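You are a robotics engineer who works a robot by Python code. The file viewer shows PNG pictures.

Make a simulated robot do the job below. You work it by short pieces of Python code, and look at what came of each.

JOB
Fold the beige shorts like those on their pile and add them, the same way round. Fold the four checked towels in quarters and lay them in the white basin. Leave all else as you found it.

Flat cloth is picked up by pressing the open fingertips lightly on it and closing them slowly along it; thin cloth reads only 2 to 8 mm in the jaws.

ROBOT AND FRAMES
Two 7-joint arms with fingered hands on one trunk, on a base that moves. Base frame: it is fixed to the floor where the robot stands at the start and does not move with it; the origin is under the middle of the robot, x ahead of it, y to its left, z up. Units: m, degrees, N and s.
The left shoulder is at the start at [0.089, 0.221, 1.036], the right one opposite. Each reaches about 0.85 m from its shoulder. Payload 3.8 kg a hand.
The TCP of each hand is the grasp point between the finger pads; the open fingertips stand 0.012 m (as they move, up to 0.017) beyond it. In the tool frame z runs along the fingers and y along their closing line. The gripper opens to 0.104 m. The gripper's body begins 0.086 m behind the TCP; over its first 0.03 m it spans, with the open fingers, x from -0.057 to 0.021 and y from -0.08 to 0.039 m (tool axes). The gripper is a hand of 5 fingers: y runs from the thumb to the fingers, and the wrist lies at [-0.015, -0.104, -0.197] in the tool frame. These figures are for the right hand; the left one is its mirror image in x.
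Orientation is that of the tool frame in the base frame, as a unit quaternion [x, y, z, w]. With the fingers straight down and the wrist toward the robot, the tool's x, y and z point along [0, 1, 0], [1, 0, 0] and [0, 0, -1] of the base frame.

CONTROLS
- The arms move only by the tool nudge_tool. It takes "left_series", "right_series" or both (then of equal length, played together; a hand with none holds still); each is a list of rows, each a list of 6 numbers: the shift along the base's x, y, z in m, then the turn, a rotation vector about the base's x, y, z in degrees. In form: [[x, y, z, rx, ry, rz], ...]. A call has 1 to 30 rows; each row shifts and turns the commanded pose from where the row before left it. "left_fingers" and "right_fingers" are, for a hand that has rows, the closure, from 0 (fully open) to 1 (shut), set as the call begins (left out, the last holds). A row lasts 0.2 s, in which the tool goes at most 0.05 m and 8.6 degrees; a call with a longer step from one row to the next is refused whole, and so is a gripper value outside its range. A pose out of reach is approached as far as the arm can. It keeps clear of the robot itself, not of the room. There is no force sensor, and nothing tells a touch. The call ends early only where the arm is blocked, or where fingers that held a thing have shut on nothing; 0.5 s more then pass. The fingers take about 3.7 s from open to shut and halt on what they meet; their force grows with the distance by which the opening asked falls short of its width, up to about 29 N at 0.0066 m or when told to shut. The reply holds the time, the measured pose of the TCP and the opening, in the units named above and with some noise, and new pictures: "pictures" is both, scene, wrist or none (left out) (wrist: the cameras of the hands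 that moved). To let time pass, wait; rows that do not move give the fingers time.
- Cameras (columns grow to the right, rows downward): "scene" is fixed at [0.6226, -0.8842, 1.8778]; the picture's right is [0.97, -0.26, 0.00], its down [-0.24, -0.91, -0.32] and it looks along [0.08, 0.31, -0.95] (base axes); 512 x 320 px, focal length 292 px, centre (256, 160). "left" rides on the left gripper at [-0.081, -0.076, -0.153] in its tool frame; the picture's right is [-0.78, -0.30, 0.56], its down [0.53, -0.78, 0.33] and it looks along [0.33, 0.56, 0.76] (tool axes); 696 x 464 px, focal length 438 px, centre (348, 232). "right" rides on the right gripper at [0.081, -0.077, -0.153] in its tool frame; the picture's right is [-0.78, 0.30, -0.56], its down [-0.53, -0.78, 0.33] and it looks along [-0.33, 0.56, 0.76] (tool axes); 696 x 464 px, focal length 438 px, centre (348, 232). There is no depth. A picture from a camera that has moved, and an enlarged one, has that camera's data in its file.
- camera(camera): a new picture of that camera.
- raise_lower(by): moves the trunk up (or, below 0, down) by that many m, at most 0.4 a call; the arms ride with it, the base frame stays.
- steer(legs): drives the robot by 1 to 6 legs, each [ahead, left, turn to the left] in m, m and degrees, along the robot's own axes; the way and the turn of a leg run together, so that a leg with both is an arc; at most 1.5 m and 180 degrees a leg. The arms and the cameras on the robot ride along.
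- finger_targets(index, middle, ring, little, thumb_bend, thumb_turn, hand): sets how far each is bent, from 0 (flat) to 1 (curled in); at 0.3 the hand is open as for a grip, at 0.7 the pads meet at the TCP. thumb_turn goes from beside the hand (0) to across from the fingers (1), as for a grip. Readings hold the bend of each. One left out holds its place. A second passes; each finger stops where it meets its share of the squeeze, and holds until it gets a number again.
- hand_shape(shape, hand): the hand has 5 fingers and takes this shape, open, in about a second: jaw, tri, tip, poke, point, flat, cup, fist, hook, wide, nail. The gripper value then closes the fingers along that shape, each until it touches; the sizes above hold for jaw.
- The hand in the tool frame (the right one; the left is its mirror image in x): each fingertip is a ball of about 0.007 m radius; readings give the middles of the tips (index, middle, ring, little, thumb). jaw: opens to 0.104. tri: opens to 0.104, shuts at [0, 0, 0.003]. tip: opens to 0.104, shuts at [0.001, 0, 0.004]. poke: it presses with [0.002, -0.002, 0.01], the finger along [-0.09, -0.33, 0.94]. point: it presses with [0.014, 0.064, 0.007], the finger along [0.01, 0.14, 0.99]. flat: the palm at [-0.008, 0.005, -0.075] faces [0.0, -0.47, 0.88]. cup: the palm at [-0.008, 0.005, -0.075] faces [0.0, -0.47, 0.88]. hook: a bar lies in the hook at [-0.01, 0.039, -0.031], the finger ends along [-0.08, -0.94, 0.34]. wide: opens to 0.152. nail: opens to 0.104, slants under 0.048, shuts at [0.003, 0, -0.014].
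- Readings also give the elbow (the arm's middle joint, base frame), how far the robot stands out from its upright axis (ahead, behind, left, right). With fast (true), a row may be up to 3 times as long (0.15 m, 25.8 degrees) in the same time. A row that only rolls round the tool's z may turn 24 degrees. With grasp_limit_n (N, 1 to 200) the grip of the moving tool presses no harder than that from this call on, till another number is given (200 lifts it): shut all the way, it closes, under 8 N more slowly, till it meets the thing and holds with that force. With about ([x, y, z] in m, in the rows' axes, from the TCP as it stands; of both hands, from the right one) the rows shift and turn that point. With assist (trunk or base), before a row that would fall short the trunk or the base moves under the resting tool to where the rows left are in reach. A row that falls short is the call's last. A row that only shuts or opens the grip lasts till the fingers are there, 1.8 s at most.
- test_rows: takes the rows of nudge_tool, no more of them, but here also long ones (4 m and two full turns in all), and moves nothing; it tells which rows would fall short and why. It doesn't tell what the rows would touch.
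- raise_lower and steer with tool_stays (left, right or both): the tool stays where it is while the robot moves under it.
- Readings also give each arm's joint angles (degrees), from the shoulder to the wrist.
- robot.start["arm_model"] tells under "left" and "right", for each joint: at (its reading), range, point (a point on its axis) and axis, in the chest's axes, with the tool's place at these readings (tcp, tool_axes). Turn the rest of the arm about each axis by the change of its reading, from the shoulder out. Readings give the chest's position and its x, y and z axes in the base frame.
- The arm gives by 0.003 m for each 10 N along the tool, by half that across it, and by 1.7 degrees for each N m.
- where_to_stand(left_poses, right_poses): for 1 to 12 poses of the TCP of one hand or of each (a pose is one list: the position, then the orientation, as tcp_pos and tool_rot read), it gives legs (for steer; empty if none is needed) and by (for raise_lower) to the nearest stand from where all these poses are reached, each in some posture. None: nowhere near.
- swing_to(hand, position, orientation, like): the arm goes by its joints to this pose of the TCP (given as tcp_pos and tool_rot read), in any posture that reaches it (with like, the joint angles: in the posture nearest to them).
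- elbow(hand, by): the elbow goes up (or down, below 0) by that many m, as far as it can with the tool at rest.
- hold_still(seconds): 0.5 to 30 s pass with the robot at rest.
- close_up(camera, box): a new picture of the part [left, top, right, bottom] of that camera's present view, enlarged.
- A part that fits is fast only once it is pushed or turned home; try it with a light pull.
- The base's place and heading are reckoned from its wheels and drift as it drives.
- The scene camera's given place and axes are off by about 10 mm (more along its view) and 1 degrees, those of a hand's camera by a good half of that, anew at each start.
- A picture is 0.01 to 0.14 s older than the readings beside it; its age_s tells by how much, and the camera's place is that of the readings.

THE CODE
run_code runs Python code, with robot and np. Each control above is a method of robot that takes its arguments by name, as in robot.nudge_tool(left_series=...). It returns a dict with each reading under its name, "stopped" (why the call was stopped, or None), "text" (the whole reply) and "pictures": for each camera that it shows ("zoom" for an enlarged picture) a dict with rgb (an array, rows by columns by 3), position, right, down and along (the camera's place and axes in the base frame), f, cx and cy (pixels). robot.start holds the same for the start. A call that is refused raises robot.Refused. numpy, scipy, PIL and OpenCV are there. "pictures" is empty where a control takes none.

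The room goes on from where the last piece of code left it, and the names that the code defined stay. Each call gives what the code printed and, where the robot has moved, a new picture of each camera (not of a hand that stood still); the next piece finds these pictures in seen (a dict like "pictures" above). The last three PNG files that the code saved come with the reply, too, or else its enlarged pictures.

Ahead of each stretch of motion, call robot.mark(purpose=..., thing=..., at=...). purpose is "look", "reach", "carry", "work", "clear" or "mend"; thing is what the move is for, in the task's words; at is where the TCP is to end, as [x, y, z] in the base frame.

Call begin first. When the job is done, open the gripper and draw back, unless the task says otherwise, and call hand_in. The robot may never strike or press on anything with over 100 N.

Request:
begin()

```text
The code runs in /workdir/runs/start0.
time: 0.0
left_tcp_pos: [0.4712, 0.0355, 0.9442]
left_tool_rot: [0.708, 0.706, 0.001, 0.003]
left_width: 0.1037
left_shape: jaw
left_bend: [0.3, 0.3, 0.3, 0.3, 0.3, 0.97]
left_fingertips: [[-0.0065, 0.0585, 0.0022], [0.0109, 0.0585, 0.0047], [0.0281, 0.0597, 0.0006], [0.0426, 0.0576, -0.0185], [-0.0001, -0.0596, 0.0023]]
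left_joint angles: [115.6, 37.1, -79.4, 124.8, 68.0, -96.7, 84.4]
left_elbow: [0.3349, 0.3742, 1.0822]
right_tcp_pos: [0.3948, -0.3618, 0.919]
right_tool_rot: [0.705, 0.709, 0.004, 0.001]
right_width: 0.1037
right_shape: jaw
right_bend: [0.3, 0.3, 0.3, 0.3, 0.3, 0.97]
right_fingertips: [[0.0063, 0.0584, 0.0031], [-0.011, 0.0595, 0.0041], [-0.0269, 0.0594, -0.0005], [-0.0431, 0.057, -0.019], [-0.0002, -0.0588, 0.0016]]
right_joint angles: [52.1, 141.4, -36.7, 140.7, 112.2, -31.3, 20.3]
right_elbow: [-0.019, -0.4171, 1.2248]
trunk travel left (down, up): [-0.128, 0.328]
robot x, y, heading: [-0.0005, -0.0025, -0.1]
stands out: [0.55, 0.32, 0.43, 0.49]
chest position: [0.0508, -0.0001, 1.0466]
chest axes: [[0.9607, 0.0001, -0.2777], [0.0, 1.0, 0.0001], [0.2777, 0.0, 0.9607]]
at 0 s; pictures: scene, right, left
```

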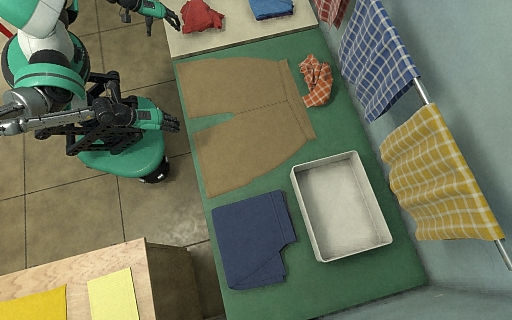

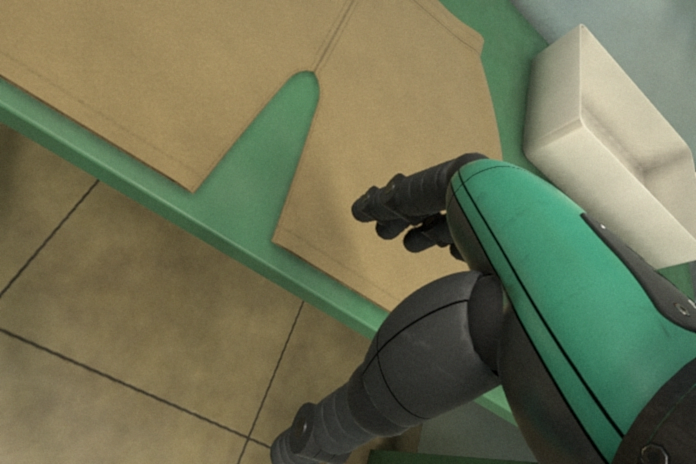

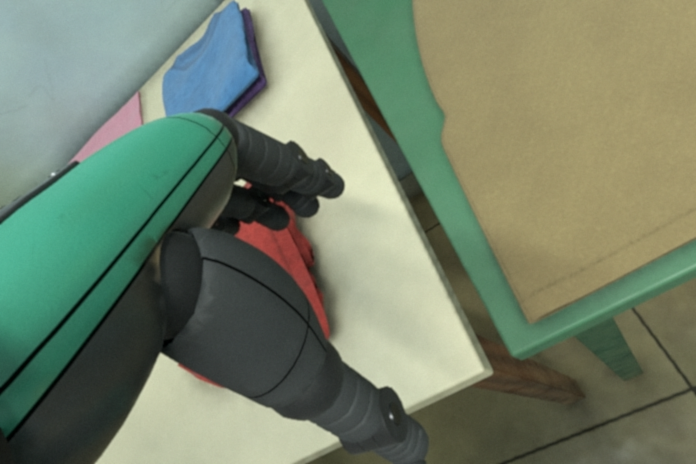

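```python
import numpy as np, cv2
from PIL import Image
print(robot.start.keys())
for k,v in robot.start['pictures'].items():
    print(k,{a:(b if a!='rgb' else b.shape) for a,b in v.items()})
print(robot.start['arm_model'])
def save(p,name,scale=1):
    im=Image.fromarray(np.asarray(p['rgb']).astype(np.uint8))
    if scale!=1: im=im.resize((int(im.width*scale),int(im.height*scale)),Image.LANCZOS)
    im.save(name)
r=robot.camera(camera='scene'); S0=r['pictures']['scene']
save(S0,'s0.png',3)
r=robot.close_up(camera='scene',box=[190,170,320,300]); Zp=r['pictures']['zoom']; save(Zp,'z1.png')
print({a:(b if a!='rgb' else b.shape) for a,b in Zp.items()})
r=robot.close_up(camera='scene',box=[280,0,512,280]); Zr=r['pictures']['zoom']; save(Zr,'z2.png')
print({a:(b if a!='rgb' else b.shape) for a,b in Zr.items()})
```

```text
dict_keys(['stopped', 'text', 'time', 'left_tcp_pos', 'left_tool_rot', 'left_width', 'left_shape', 'left_bend', 'left_fingertips', 'left_joint angles', 'left_elbow', 'right_tcp_pos', 'right_tool_rot', 'right_width', 'right_shape', 'right_bend', 'right_fingertips', 'right_joint angles', 'right_elbow', 'trunk travel left (down, up)', 'robot x, y, heading', 'stands out', 'chest position', 'chest axes', 'pictures', 'arm_model'])
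scene {'position': array([ 0.6226, -0.8842,  1.8778]), 'right': array([ 0.9659, -0.2589,  0.    ]), 'down': array([-0.2449, -0.9136, -0.3247]), 'along': array([ 0.0841,  0.3136, -0.9458]), 'f': 292.1, 'cx': 256.0, 'cy': 160.0, 'age_s': 0.086, 'rgb': (320, 512, 3)}
right {'position': array([ 0.3173, -0.2814,  1.0713]), 'right': array([ 0.2962, -0.7773,  0.555 ]), 'down': array([-0.7719, -0.537 , -0.3403]), 'along': array([ 0.5626, -0.3276, -0.7591]), 'f': 437.9, 'cx': 348.0, 'cy': 232.0, 'age_s': 0.039, 'rgb': (464, 696, 3)}
left {'position': array([ 0.3934, -0.0453,  1.0969]), 'right': array([-0.2936, -0.7779, -0.5557]), 'down': array([-0.7738,  0.5347, -0.3397]), 'along': array([ 0.5613,  0.3303, -0.7588]), 'f': 437.9, 'cx': 348.0, 'cy': 232.0, 'age_s': 0.027, 'rgb': (464, 696, 3)}
{'left': {'at': [115.59, 37.08, -79.35, 124.81, 68.04, -96.65, 84.38], 'range': [[-66.0, 170.0], [-23.0, 147.0], [-147.0, 147.0], [2.0, 144.0], [-164.0, 164.0], [-115.0, 115.0], [-172.0, 172.0]], 'point': [[0.0397, 0.1521, 0.0002], [0.0397, 0.2212, 0.0002], [0.1027, 0.274, 0.0304], [0.2632, 0.374, 0.1134], [0.2844, 0.2718, 0.1446], [0.276, 0.0514, 0.1781], [0.3203, 0.0512, 0.1454]], 'axis': [[0.0, -1.0, 0.0], [-0.4322, 0.0001, 0.9018], [-0.7194, -0.603, -0.3447], [0.5252, -0.1474, -0.8381], [0.0375, 0.9879, -0.1503], [-0.5921, -0.0991, -0.7998], [-0.8039, 0.0037, 0.5947]], 'slides': [False, False, False, False, False, False, False], 'tcp': [0.4322, 0.0356, 0.0188], 'tool_axes': [[0.0022, 1.0, -0.0032], [0.9588, -0.0012, 0.2842], [0.2841, -0.0037, -0.9588]]}, 'right': {'at': [52.08, 141.38, -36.7, 140.66, 112.25, -31.31, 20.28], 'range': [[-66.0, 170.0], [-23.0, 147.0], [-147.0, 147.0], [2.0, 144.0], [-164.0, 164.0], [-115.0, 115.0], [-172.0, 172.0]], 'point': [[0.0397, -0.152, 0.0002], [0.0397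, -0.221, 0.0002], [-0.0143, -0.2757, 0.0423], [-0.1171, -0.4171, 0.1523], [-0.0082, -0.4199, 0.1584], [0.2093, -0.3782, 0.1327], [0.2536, -0.3779, 0.1]], 'axis': [[0.0, -1.0, 0.0], [-0.6144, 0.0, -0.789], [-0.6165, -0.6241, 0.48], [-0.0277, 0.6265, 0.7789], [0.9756, 0.1867, -0.1155], [0.2121, -0.9376, 0.2756], [0.804, 0.0071, -0.5946]], 'slides': [False, False, False, False, False, False, False], 'tcp': [0.3655, -0.3617, -0.0267], 'tool_axes': [[-0.0063, 1.0, 0.0034], [0.9587, 0.0051, 0.2843], [0.2843, 0.0051, -0.9587]]}}
{'position': array([ 0.6226, -0.8842,  1.8778]), 'right': array([ 0.9659, -0.2589,  0.    ]), 'down': array([-0.2449, -0.9136, -0.3247]), 'along': array([ 0.0841,  0.3136, -0.9458]), 'f': 719.1, 'cx': 258.5, 'cy': -24.6, 'age_s': 0.086, 'rgb': (320, 512, 3)}
{'position': array([ 0.6226, -0.8842,  1.8778]), 'right': array([ 0.9659, -0.2589,  0.    ]), 'down': array([-0.2449, -0.9136, -0.3247]), 'along': array([ 0.0841,  0.3136, -0.9458]), 'f': 333.9, 'cx': 219.4, 'cy': 182.9, 'age_s': 0.086, 'rgb': (320, 512, 3)}
at 0 s; pictures: s0.png, z1.png, z2.png
```

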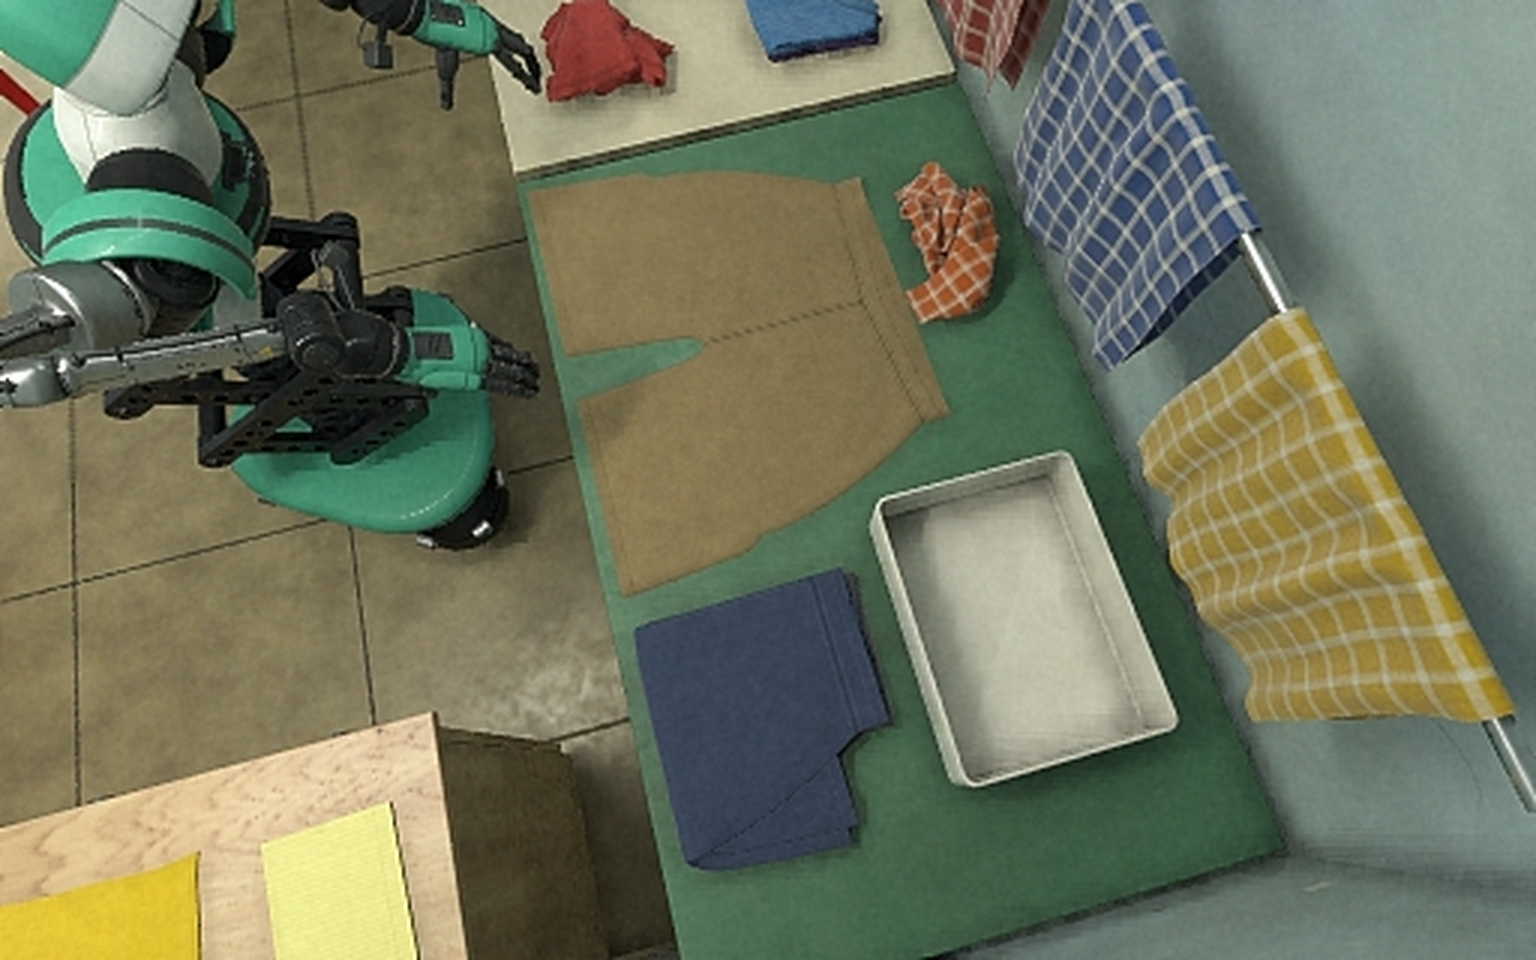

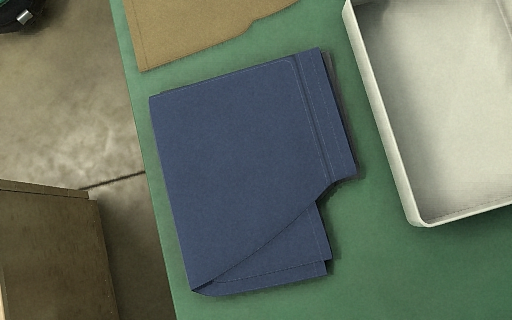

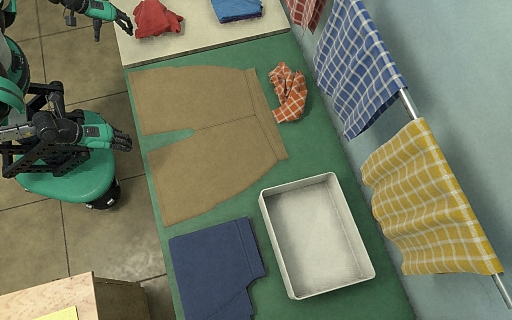

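```python
def mosaic(cam='scene',box=(0,0,512,320),k=4):
    W,H=(512,320) if cam=='scene' else (696,464)
    base=robot.camera(camera=cam)['pictures'][cam]
    x0,y0,x1,y1=box
    out=np.zeros((int((y1-y0)*k),int((x1-x0)*k),3),np.uint8)
    tw,th=W/k,H/k
    xs=np.arange(x0,x1,tw); ys=np.arange(y0,y1,th)
    for y in ys:
        for x in xs:
            xa=min(x,W-tw); ya=min(y,H-th)
            z=robot.close_up(camera=cam,box=[float(xa),float(ya),float(xa+tw),float(ya+th)])['pictures']['zoom']
            s=z['f']/base['f']
            # map
            ox=base['cx']-z['cx']/s; oy=base['cy']-z['cy']/s
            M=np.array([[k/s,0,(ox-x0)*k],[0,k/s,(oy-y0)*k]])
            w=cv2.warpAffine(np.asarray(z['rgb']).astype(np.uint8),M,(out.shape[1],out.shape[0]),flags=cv2.INTER_LINEAR,borderMode=cv2.BORDER_REPLICATE)
            m=cv2.warpAffine(np.ones(z['rgb'].shape[:2],np.uint8),M,(out.shape[1],out.shape[0]),flags=cv2.INTER_NEAREST)
            out[m>0]=w[m>0]
    p=dict(base); p['rgb']=out; p['f']=base['f']*k; p['cx']=(base['cx']-x0)*k; p['cy']=(base['cy']-y0)*k
    return p
def ray(p,u,v):
    d=np.array(p['along'])+np.array(p['right'])*(u-p['cx'])/p['f']+np.array(p['down'])*(v-p['cy'])/p['f']
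    return np.array(p['position']),d/np.linalg.norm(d)
def onz(p,u,v,z):
    o,d=ray(p,u,v); return o+d*(z-o[2])/d[2]
def proj(p,X):
    X=np.asarray(X,float)-np.array(p['position'])
    a=X@np.array(p['along'])
    return np.stack([p['cx']+p['f']*(X@np.array(p['right']))/a,p['cy']+p['f']*(X@np.array(p['down']))/a],-1)
def tri(obs):
    A=np.zeros((3,3));b=np.zeros(3)
    for p,u,v in obs:
        o,d=ray(p,u,v); M=np.eye(3)-np.outer(d,d); A+=M;b+=M@o
    X=np.linalg.solve(A,b)
    err=[np.linalg.norm(np.cross(X-ray(p,u,v)[0],ray(p,u,v)[1])) for p,u,v in obs]
    return X,np.round(err,4)
M0=mosaic()
save(M0,'m0.png')
Image.fromarray(M0['rgb'][100:850,650:1450]).resize((1200,1125),Image.LANCZOS).save('m0a.png')
z=robot.close_up(camera='scene',box=[200,185,310,295])['pictures']['zoom']
Pm=mosaic(box=(200,180,310,300),k=6); save(Pm,'m0b.png',1.6)
```

```text
at 0 s; pictures: m0a.png, m0b.png
```

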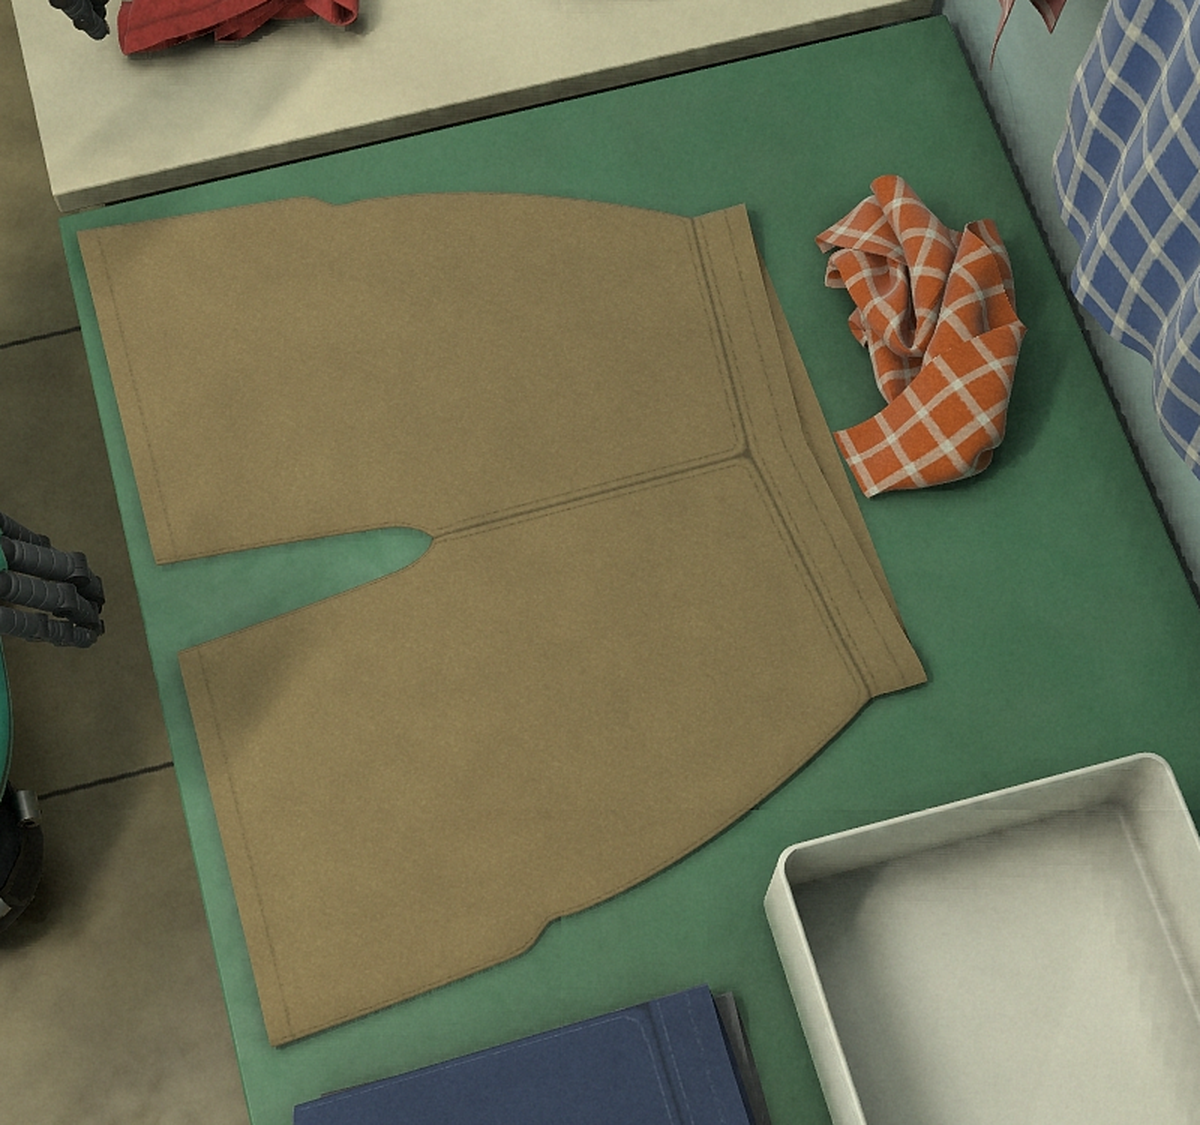

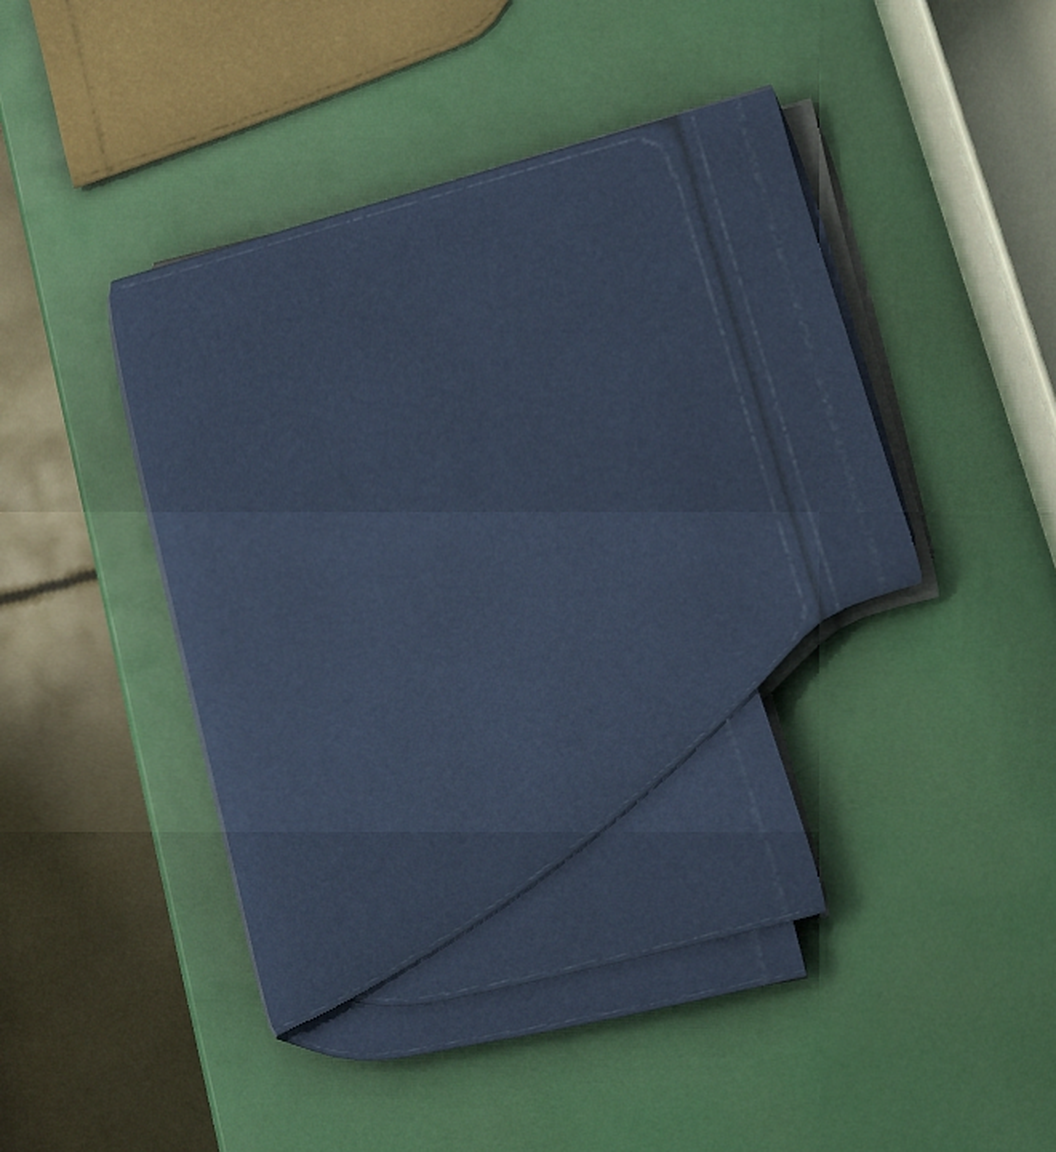

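```python
R0=robot.camera(camera='right')['pictures']['right']; L0=robot.camera(camera='left')['pictures']['left']
f=lambda u,v:(650+u/1.5,100+v/1.5)
for nm,a,p,b in [('crotch',f(433,538),R0,(313,71)),('Lin',f(157,564),R0,(194,191)),('Rin',f(179,655),R0,(273,240)),('Lout',f(78,233),L0,(530,323)),('waistR',f(927,681),R0,(484,40)),('tablecorner',f(60,217),L0,(513,355)),('white corner',f(55,196),L0,(492,372))]:
    print(nm,tri([(M0,*a),(p,*b)]))
save(R0,'r0.png',2); save(L0,'l0.png',2); save(M0,'m0.png',0.8)
```

```text
crotch (array([ 0.6832198 , -0.3064032 ,  0.77468087]), array([0.0064, 0.0064]))
Lin (array([ 0.49152155, -0.27768307,  0.77783638]), array([0.0068, 0.0068]))
Rin (array([ 0.49277203, -0.34768004,  0.77677183]), array([0.006, 0.006]))
Lout (array([ 0.4827506 , -0.00630715,  0.79471725]), array([0.0109, 0.0109]))
waistR (array([ 0.98109106, -0.50002577,  0.78173913]), array([0.0046, 0.0046]))
tablecorner (array([0.4711733 , 0.01450142, 0.79019362]), array([0.0115, 0.0115]))
white corner (array([0.46921514, 0.03377046, 0.78864837]), array([0.0133, 0.0133]))
at 0 s; pictures: r0.png, l0.png, m0.png
```

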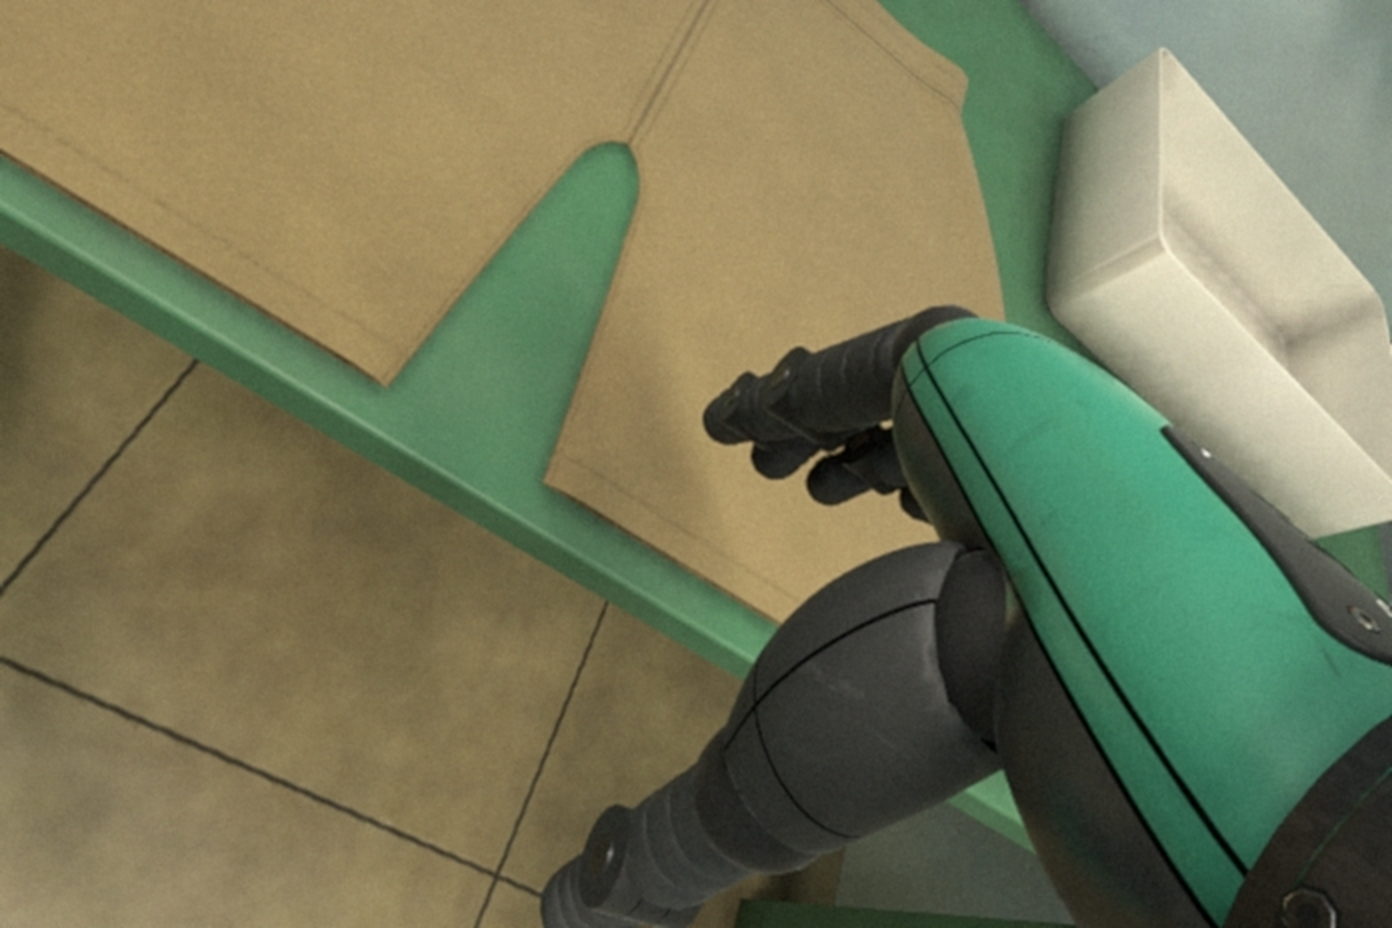

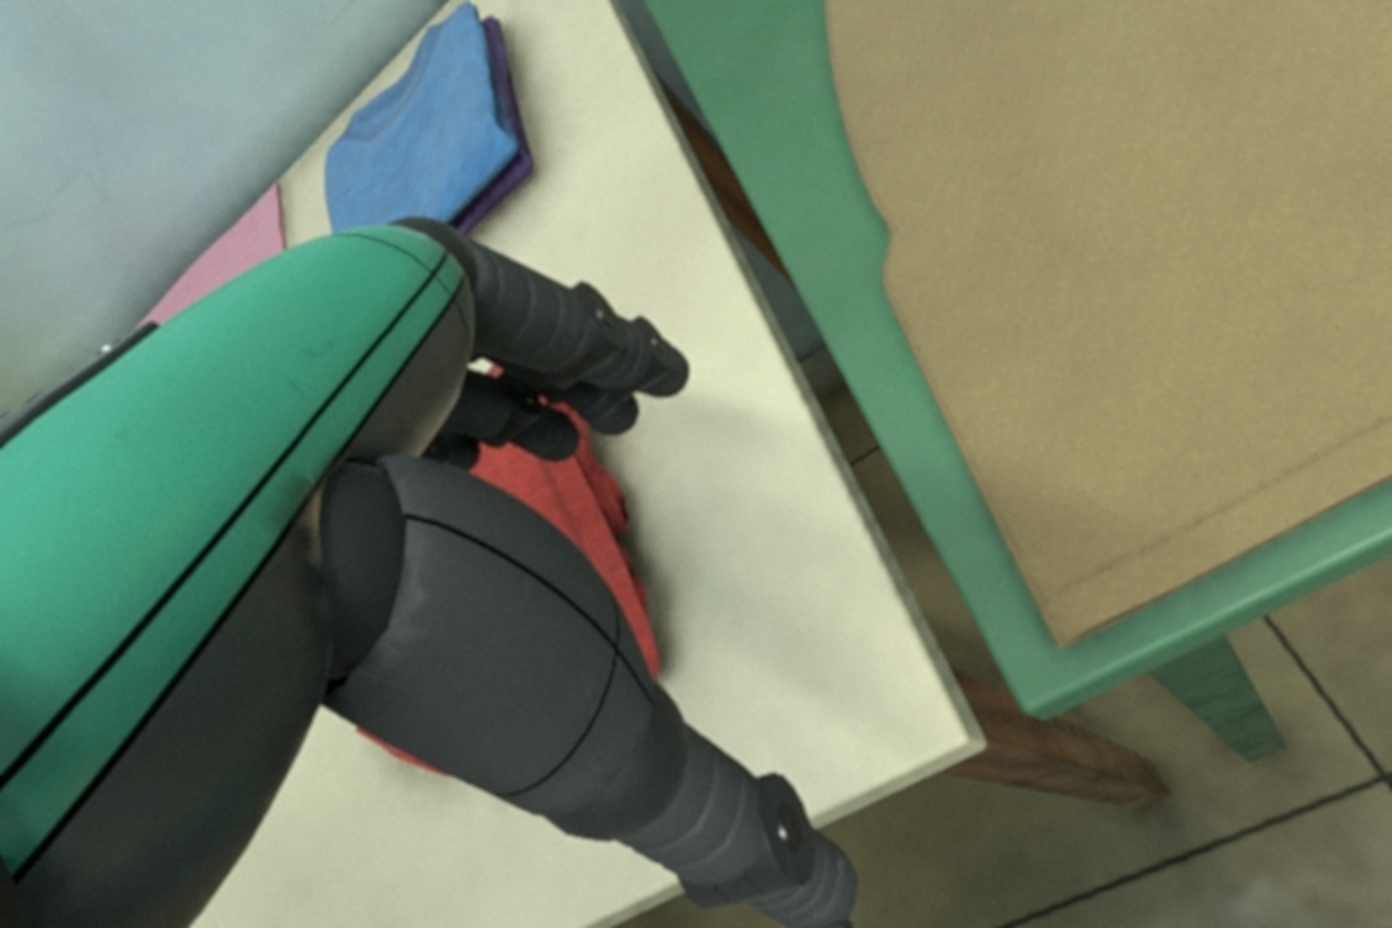

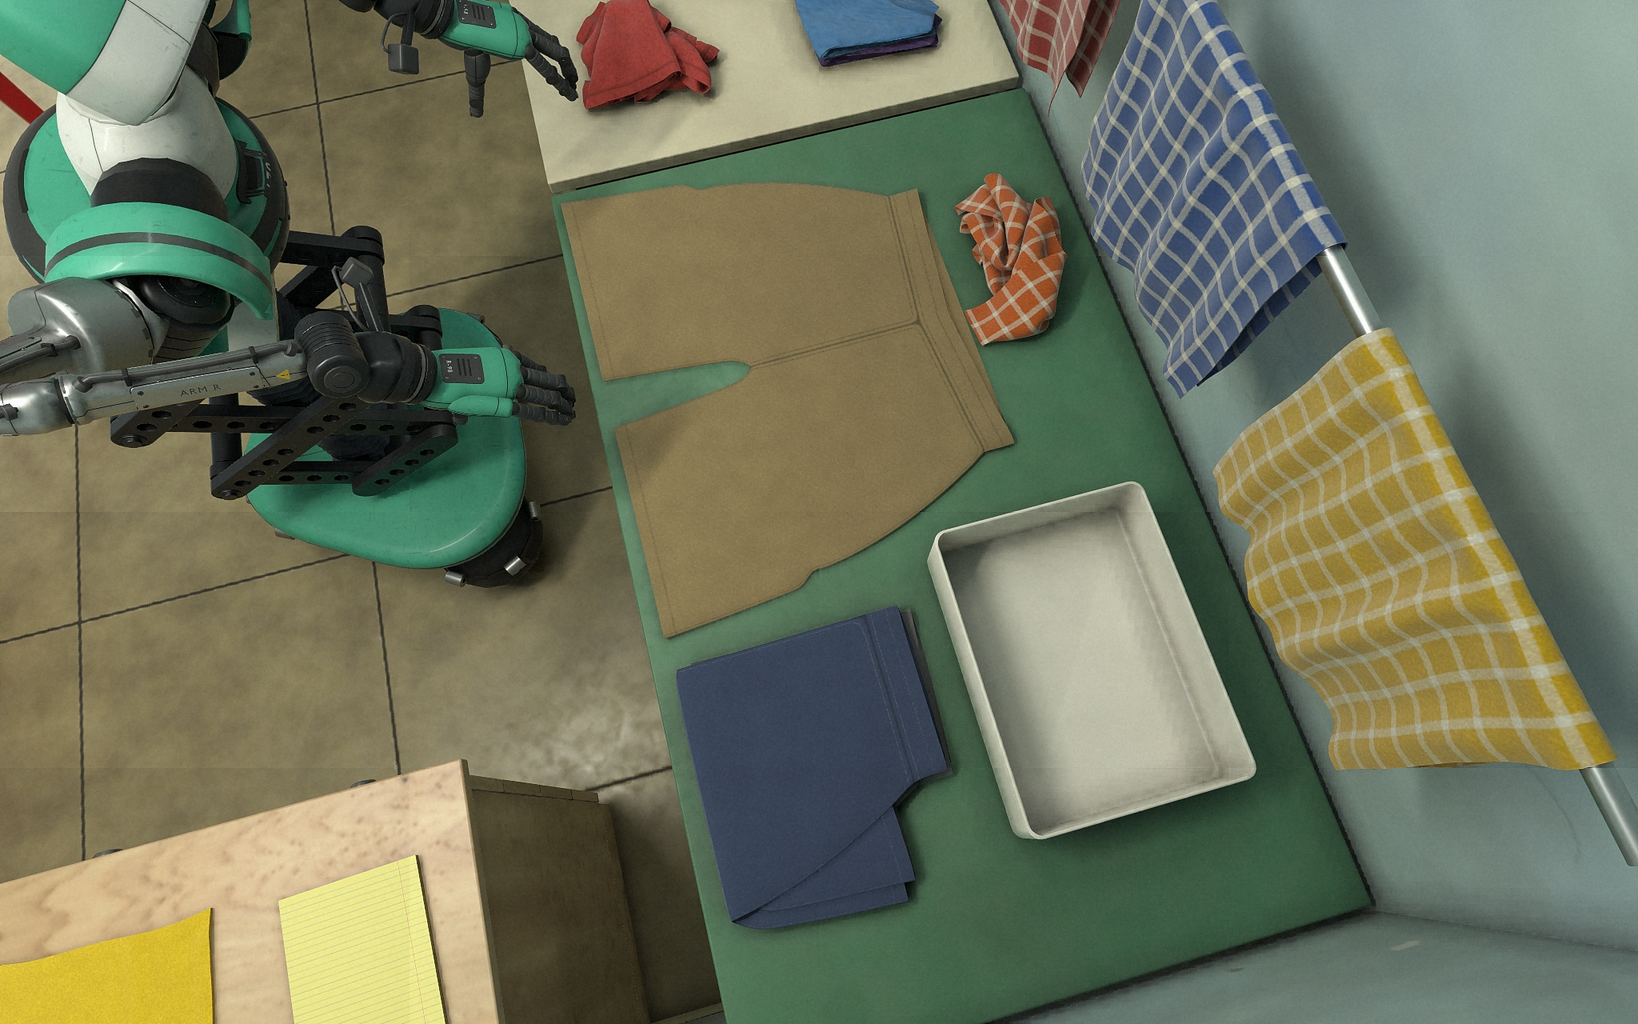

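```python
from scipy.spatial.transform import Rotation as Rot
st=robot.start
def tips(st,h):
    R=Rot.from_quat(st[h+'_tool_rot']); return np.array(st[h+'_tcp_pos'])+R.apply(np.array(st[h+'_fingertips']))
def crop(p,box,s,name,pts=None,grid=None):
    x0,y0,x1,y1=[int(b) for b in box]
    im=np.asarray(p['rgb']).astype(np.uint8)[y0:y1,x0:x1]
    im=cv2.resize(im,None,fx=s,fy=s,interpolation=cv2.INTER_CUBIC)
    if pts is not None:
        for u,v in pts: cv2.circle(im,(int((u-x0)*s),int((v-y0)*s)),3,(255,0,0),-1)
    if grid:
        for x in range((x0//grid+1)*grid,x1,grid):
            cv2.line(im,(int((x-x0)*s),0),(int((x-x0)*s),8),(255,255,0),1); cv2.putText(im,str(x),(int((x-x0)*s)-12,20),0,0.4,(255,255,0),1)
        for y in range((y0//grid+1)*grid,y1,grid):
            cv2.line(im,(0,int((y-y0)*s)),(8,int((y-y0)*s)),(255,255,0),1); cv2.putText(im,str(y),(10,int((y-y0)*s)+4),0,0.4,(255,255,0),1)
    Image.fromarray(im).save(name)
for h in ['left','right']:
    print(h,tips(st,h).round(3),proj(M0,tips(st,h)).round(1))
crop(M0,(540,0,780,200),4,'a.png',proj(M0,tips(st,'left')),20)
crop(M0,(540,400,780,600),4,'b.png',proj(M0,tips(st,'right')),20)
print(proj(R0,tips(st,'right')),proj(L0,tips(st,'left')))
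```

```text
left [[0.53  0.029 0.942]
 [0.53  0.046 0.94 ]
 [0.531 0.063 0.944]
 [0.529 0.078 0.963]
 [0.412 0.036 0.942]] [[696.4 130.1]
 [694.2 118.5]
 [691.4 102. ]
 [681.6  76.5]
 [577.4 150.3]]
right [[ 0.453 -0.355  0.916]
 [ 0.454 -0.372  0.915]
 [ 0.454 -0.388  0.92 ]
 [ 0.452 -0.405  0.938]
 [ 0.336 -0.362  0.917]] [[693.  497.2]
 [697.9 514.2]
 [699.5 527.6]
 [694.4 536. ]
 [564.9 534.5]]
[[371.23090615 206.82208328]
 [396.1483063  224.55561123]
 [424.45821441 238.18384611]
 [472.67791534 247.27199067]
 [299.15004097 463.54254178]] [[324.33188374 205.26369359]
 [301.63009142 225.78096962]
 [271.73362281 239.00015601]
 [225.28673442 245.34651996]
 [399.1188079  463.70739212]]
at 0 s; pictures: a.png, b.png
```

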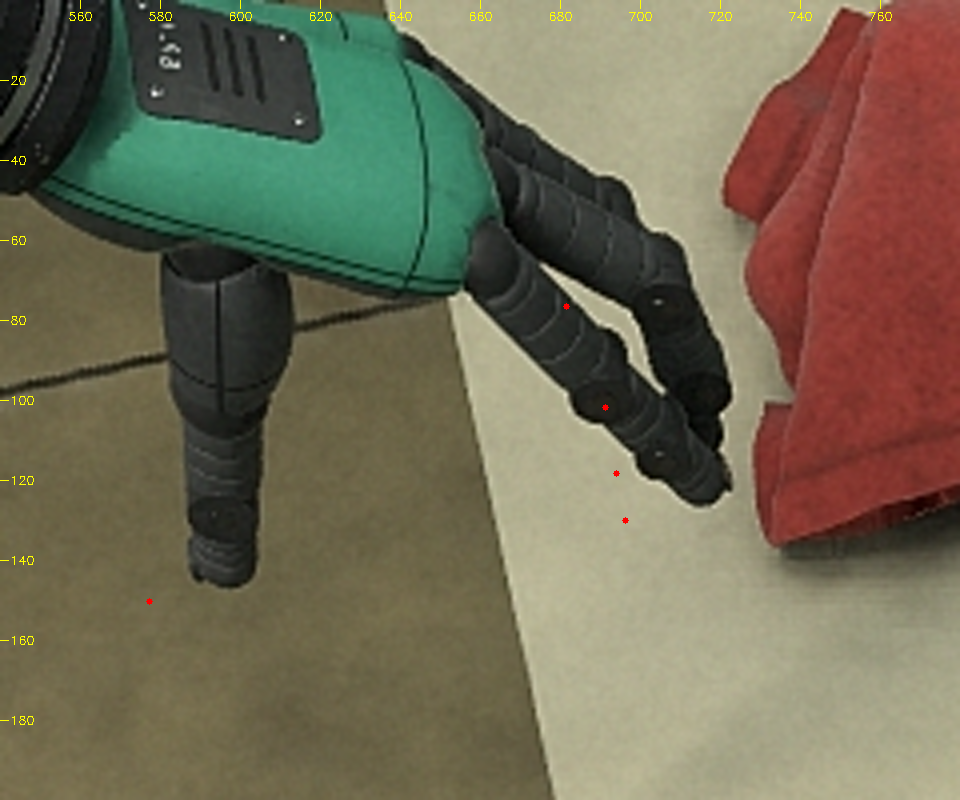

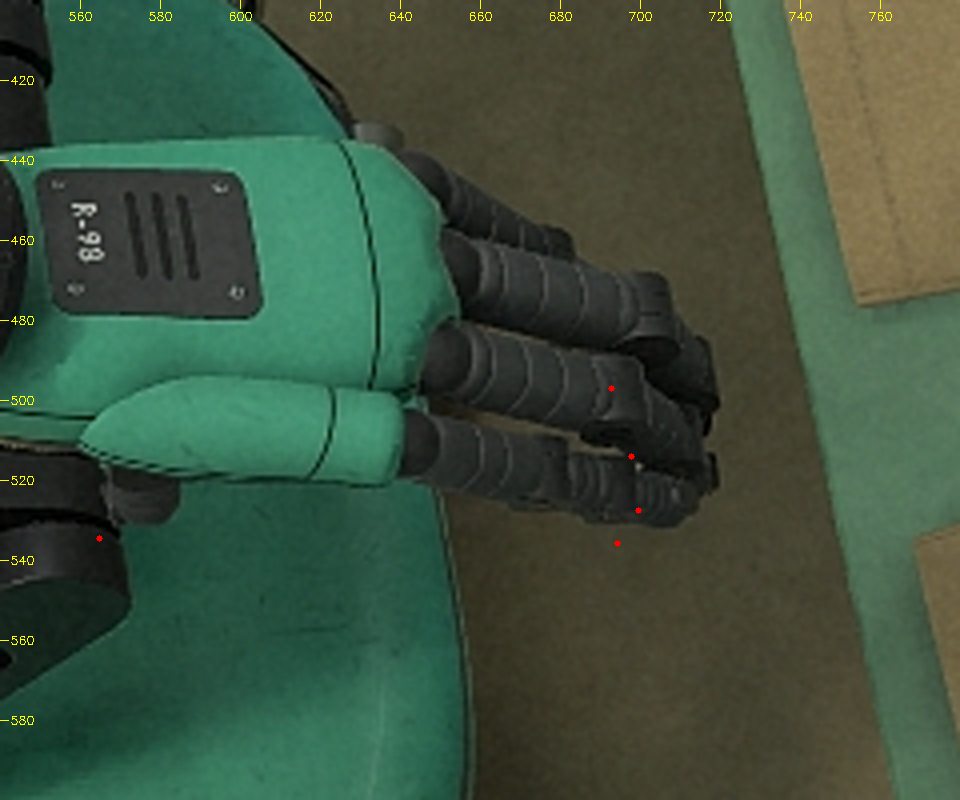

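```python
from scipy.optimize import least_squares
def corr(p,d):
    # d: 3 shift in camera axes (m), 3 rot in camera axes (rad)
    A=np.stack([p['right'],p['down'],p['along']],1).astype(float)
    B=A@Rot.from_rotvec(d[3:]).as_matrix()
    q=dict(p); q['position']=np.array(p['position'])+A@d[:3]; q['right'],q['down'],q['along']=B[:,0],B[:,1],B[:,2]; return q
crop(R0,(150,20,400,270),4,'a.png',None,20)
crop(L0,(400,80,696,400),3,'b.png',None,20)
crop(M0,(680,180,1320,620),2.4,'c.png',None,20)
```

```text
at 0 s; pictures: a.png, b.png, c.png
```

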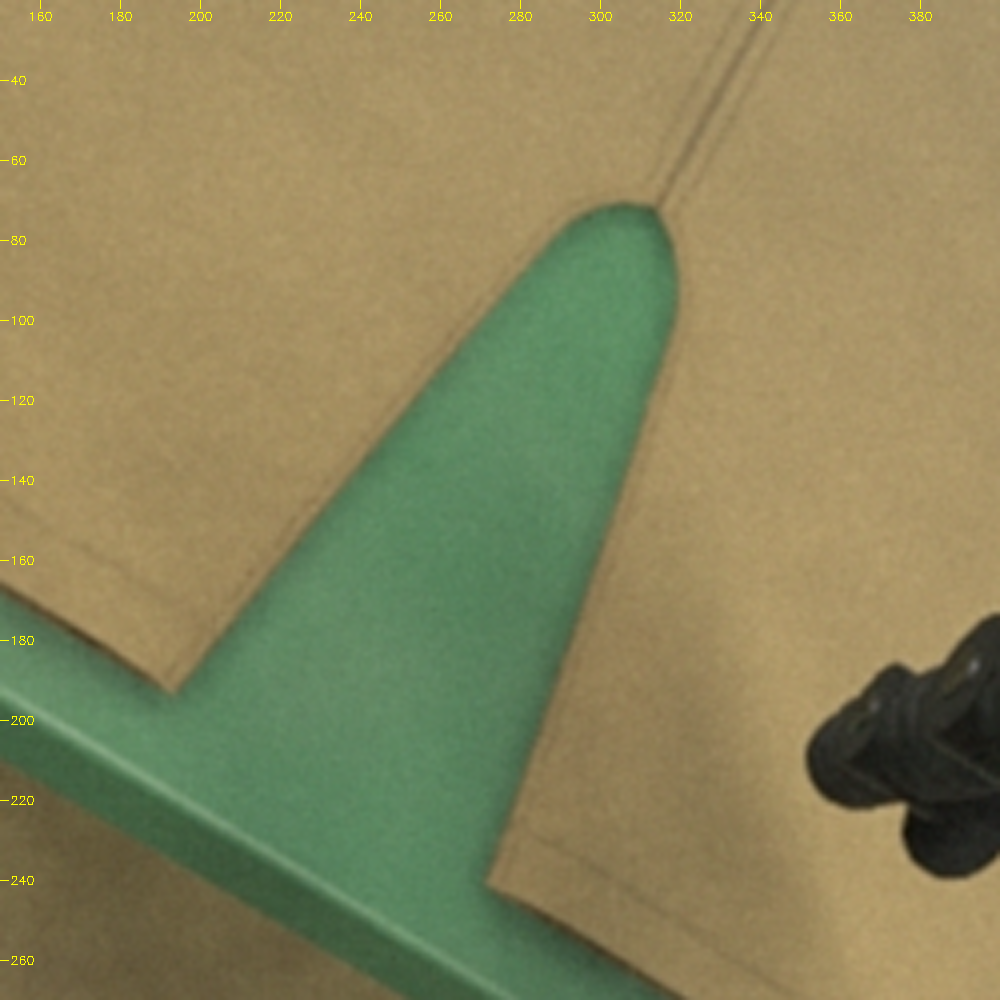

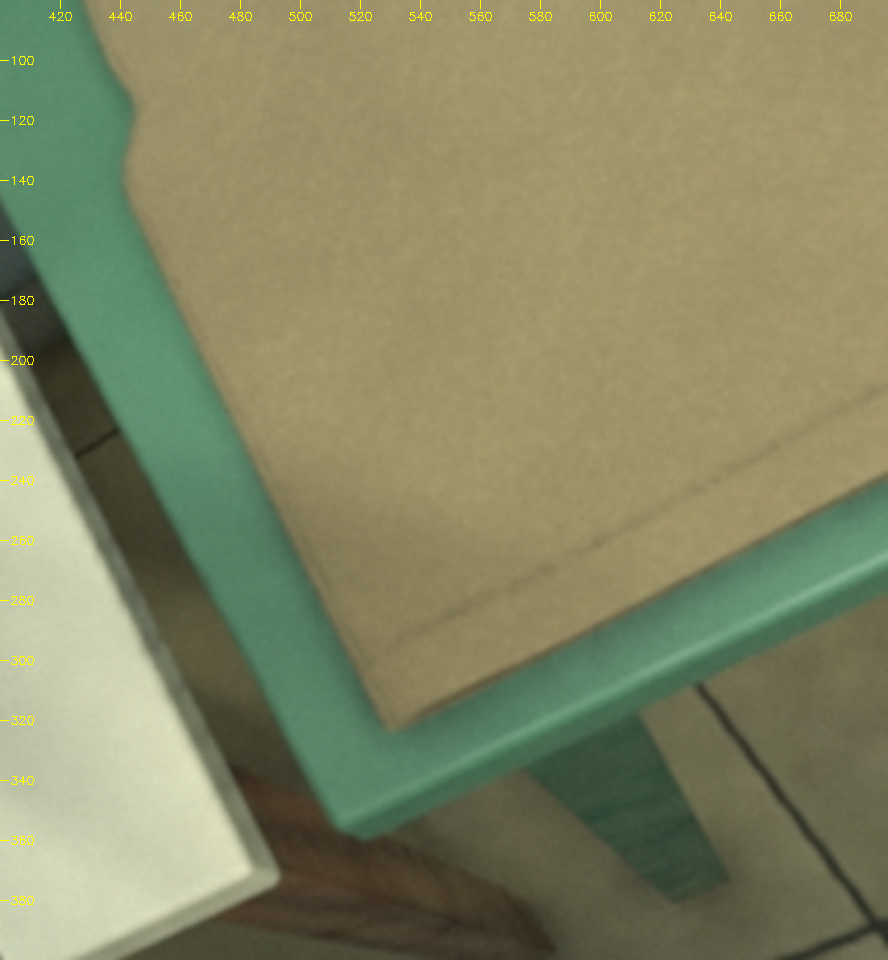

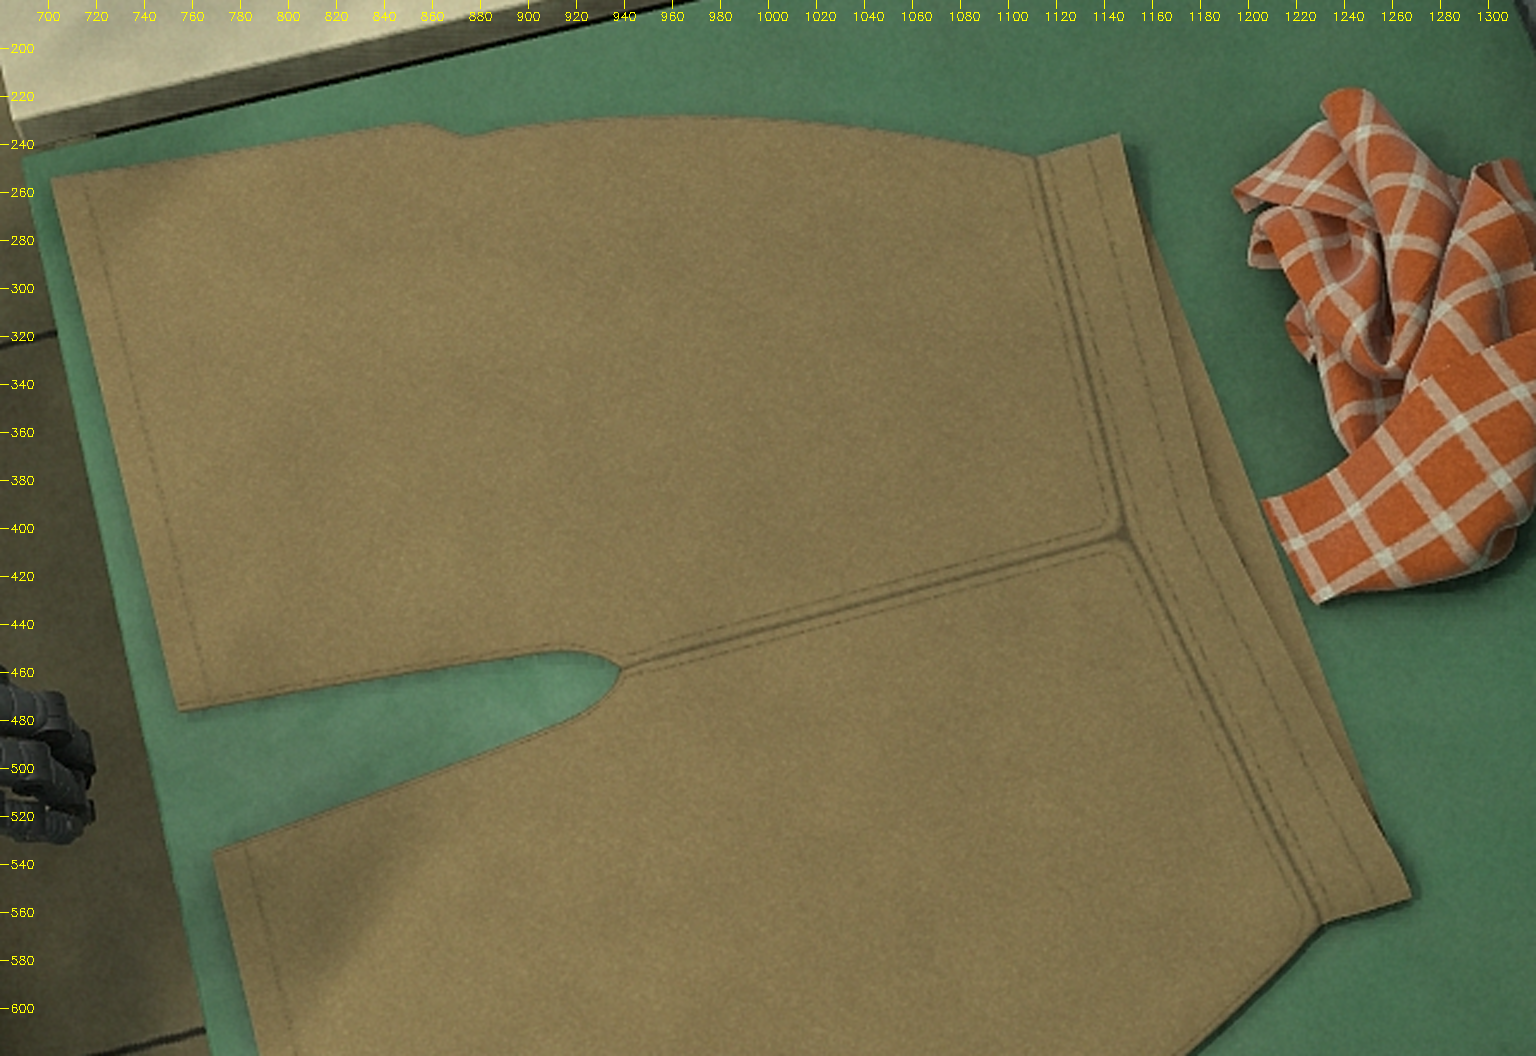

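```python
fc=lambda u,v:(680+u/2.4,180+v/2.4)
# table-plane (top of shorts) points
TP=[[('s',fc(622,668)),('r',(314.3,72))],
    [('s',fc(178,710)),('r',(193.5,193))],
    [('s',fc(213,853)),('r',(271.5,241))],
    [('s',fc(1411,897)),('r',(484,40))],
    [('s',fc(1322,924)),('r',(481,55.5))],
    [('s',fc(51,180)),('l',(530.3,322.5))],
    [('s',fc(466,136)),('l',(445,115))],
    [('s',fc(418,124)),('l',(441.3,139))]]
FP=[[('s',(1171,667)),('r',(582,120))], # basin near-left top corner
    [('s',fc(10,119)),('l',(484,370))]]
tl,tr=tips(st,'left'),tips(st,'right')
KN=[('s',tl[0],(715.5,119.5),2),('s',tl[4],(596,139.5),2),('s',tr[3],(708,525),3),('s',tr[4],(577,523),3),
    ('r',tr[0],(364,210),2),('r',tr[1],(388,227.5),2),('r',tr[2],(415,241),2),
    ('l',tl[0],(332,186),2),('l',tl[1],(307,206),2),('l',tl[2],(278,218),2)]
P0={'s':M0,'r':R0,'l':L0}
def res(x):
    C={'s':corr(M0,x[:6]),'r':corr(R0,x[6:12]),'l':corr(L0,x[12:18])}
    z=x[18]; out=[x[:6]/[.008,.008,.015,.013,.013,.013],x[6:12]/[.005,.005,.008,.009,.009,.009],x[12:18]/[.005,.005,.008,.009,.009,.009]]
    for o in TP:
        X=onz(C['s'],*o[0][1],z)
        out.append((proj(C[o[1][0]],X)-o[1][1])/1.5)
    for c,X,uv,s in KN: out.append((proj(C[c],X)-uv)/(s*(1.5 if c=='s' else 1)))
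    return np.concatenate(out)
x0=np.zeros(19);x0[18]=.78
sol=least_squares(res,x0); print(sol.x.round(4)); print(sol.fun.round(1))
cov=np.linalg.inv(sol.jac.T@sol.jac); print(np.sqrt(np.diag(cov)).round(4))
DS,DR,DL=sol.x[:6],sol.x[6:12],sol.x[12:18]; ZT=sol.x[18]
def ortho(p,z,xr=(0.35,1.25),yr=(-1.25,0.15),res=0.001,name=None,grid=0.05,pts=None):
    # image: up=+x, left=+y
    xs=np.arange(xr[1],xr[0],-res); ys=np.arange(yr[1],yr[0],-res)
    X,Y=np.meshgrid(xs,ys,indexing='ij'); P=np.stack([X,Y,np.full_like(X,z)],-1)
    uv=proj(p,P).astype(np.float32)
    im=cv2.remap(np.asarray(p['rgb']).astype(np.uint8),uv[...,0]-.5,uv[...,1]-.5,cv2.INTER_CUBIC)
    im=im.copy()
    if grid:
        ov=im.copy()
        for x in np.arange(np.ceil(xr[0]/grid)*grid,xr[1],grid):
            r=int(round((xr[1]-x)/res)); cv2.line(ov,(0,r),(im.shape[1],r),(255,255,255),1); cv2.putText(im,'%.2f'%x,(2,r-2),0,0.4,(255,255,0),1);cv2.putText(ov,'%.2f'%x,(2,r-2),0,0.4,(255,255,0),1)
        for y in np.arange(np.ceil(yr[0]/grid)*grid,yr[1],grid):
            c=int(round((yr[1]-y)/res)); cv2.line(ov,(c,0),(c,im.shape[0]),(255,255,255),1); cv2.putText(im,'%.2f'%y,(c-18,12),0,0.4,(255,255,0),1);cv2.putText(ov,'%.2f'%y,(c-18,12),0,0.4,(255,255,0),1)
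        im=cv2.addWeighted(im,.78,ov,.22,0)
    if pts is not None:
        for q in pts: cv2.circle(im,(int((yr[1]-q[1])/res),int((xr[1]-q[0])/res)),3,(255,0,0),-1)
    if name: Image.fromarray(im).save(name)
    return im
C0=corr(M0,DS)
ortho(C0,ZT,name='o.png');
```

```text
[-3.000e-03 -6.000e-04  8.900e-03 -5.300e-03 -1.080e-02 -7.800e-03
  4.900e-03 -2.500e-03 -7.100e-03 -5.700e-03 -5.500e-03 -5.200e-03
 -2.400e-03  7.600e-03  5.800e-03 -1.000e-02 -6.900e-03 -3.400e-03
  7.877e-01]
[-0.4 -0.1  0.6 -0.4 -0.8 -0.6  1.  -0.5 -0.9 -0.6 -0.6 -0.6 -0.5  1.5
  0.7 -1.1 -0.8 -0.4  0.3 -1.2 -1.   0.2  1.7  0.7 -0.5  0.4 -0.2  0.5
 -0.  -0.  -0.6  0.3  0.2  0.  -0.6 -0.4 -0.6 -0.4  0.3  0.5  0.5  0.4
 -0.3 -0.  -0.1 -0.2  0.2 -0.3 -0.1 -0.8  0.6  0.  -0.2  0.9]
[0.0064 0.0062 0.0082 0.0055 0.0059 0.0038 0.0014 0.0015 0.003  0.0061
 0.0055 0.0056 0.0018 0.0017 0.0028 0.007  0.0073 0.0064 0.0027]
at 0 s; pictures: o.png
```

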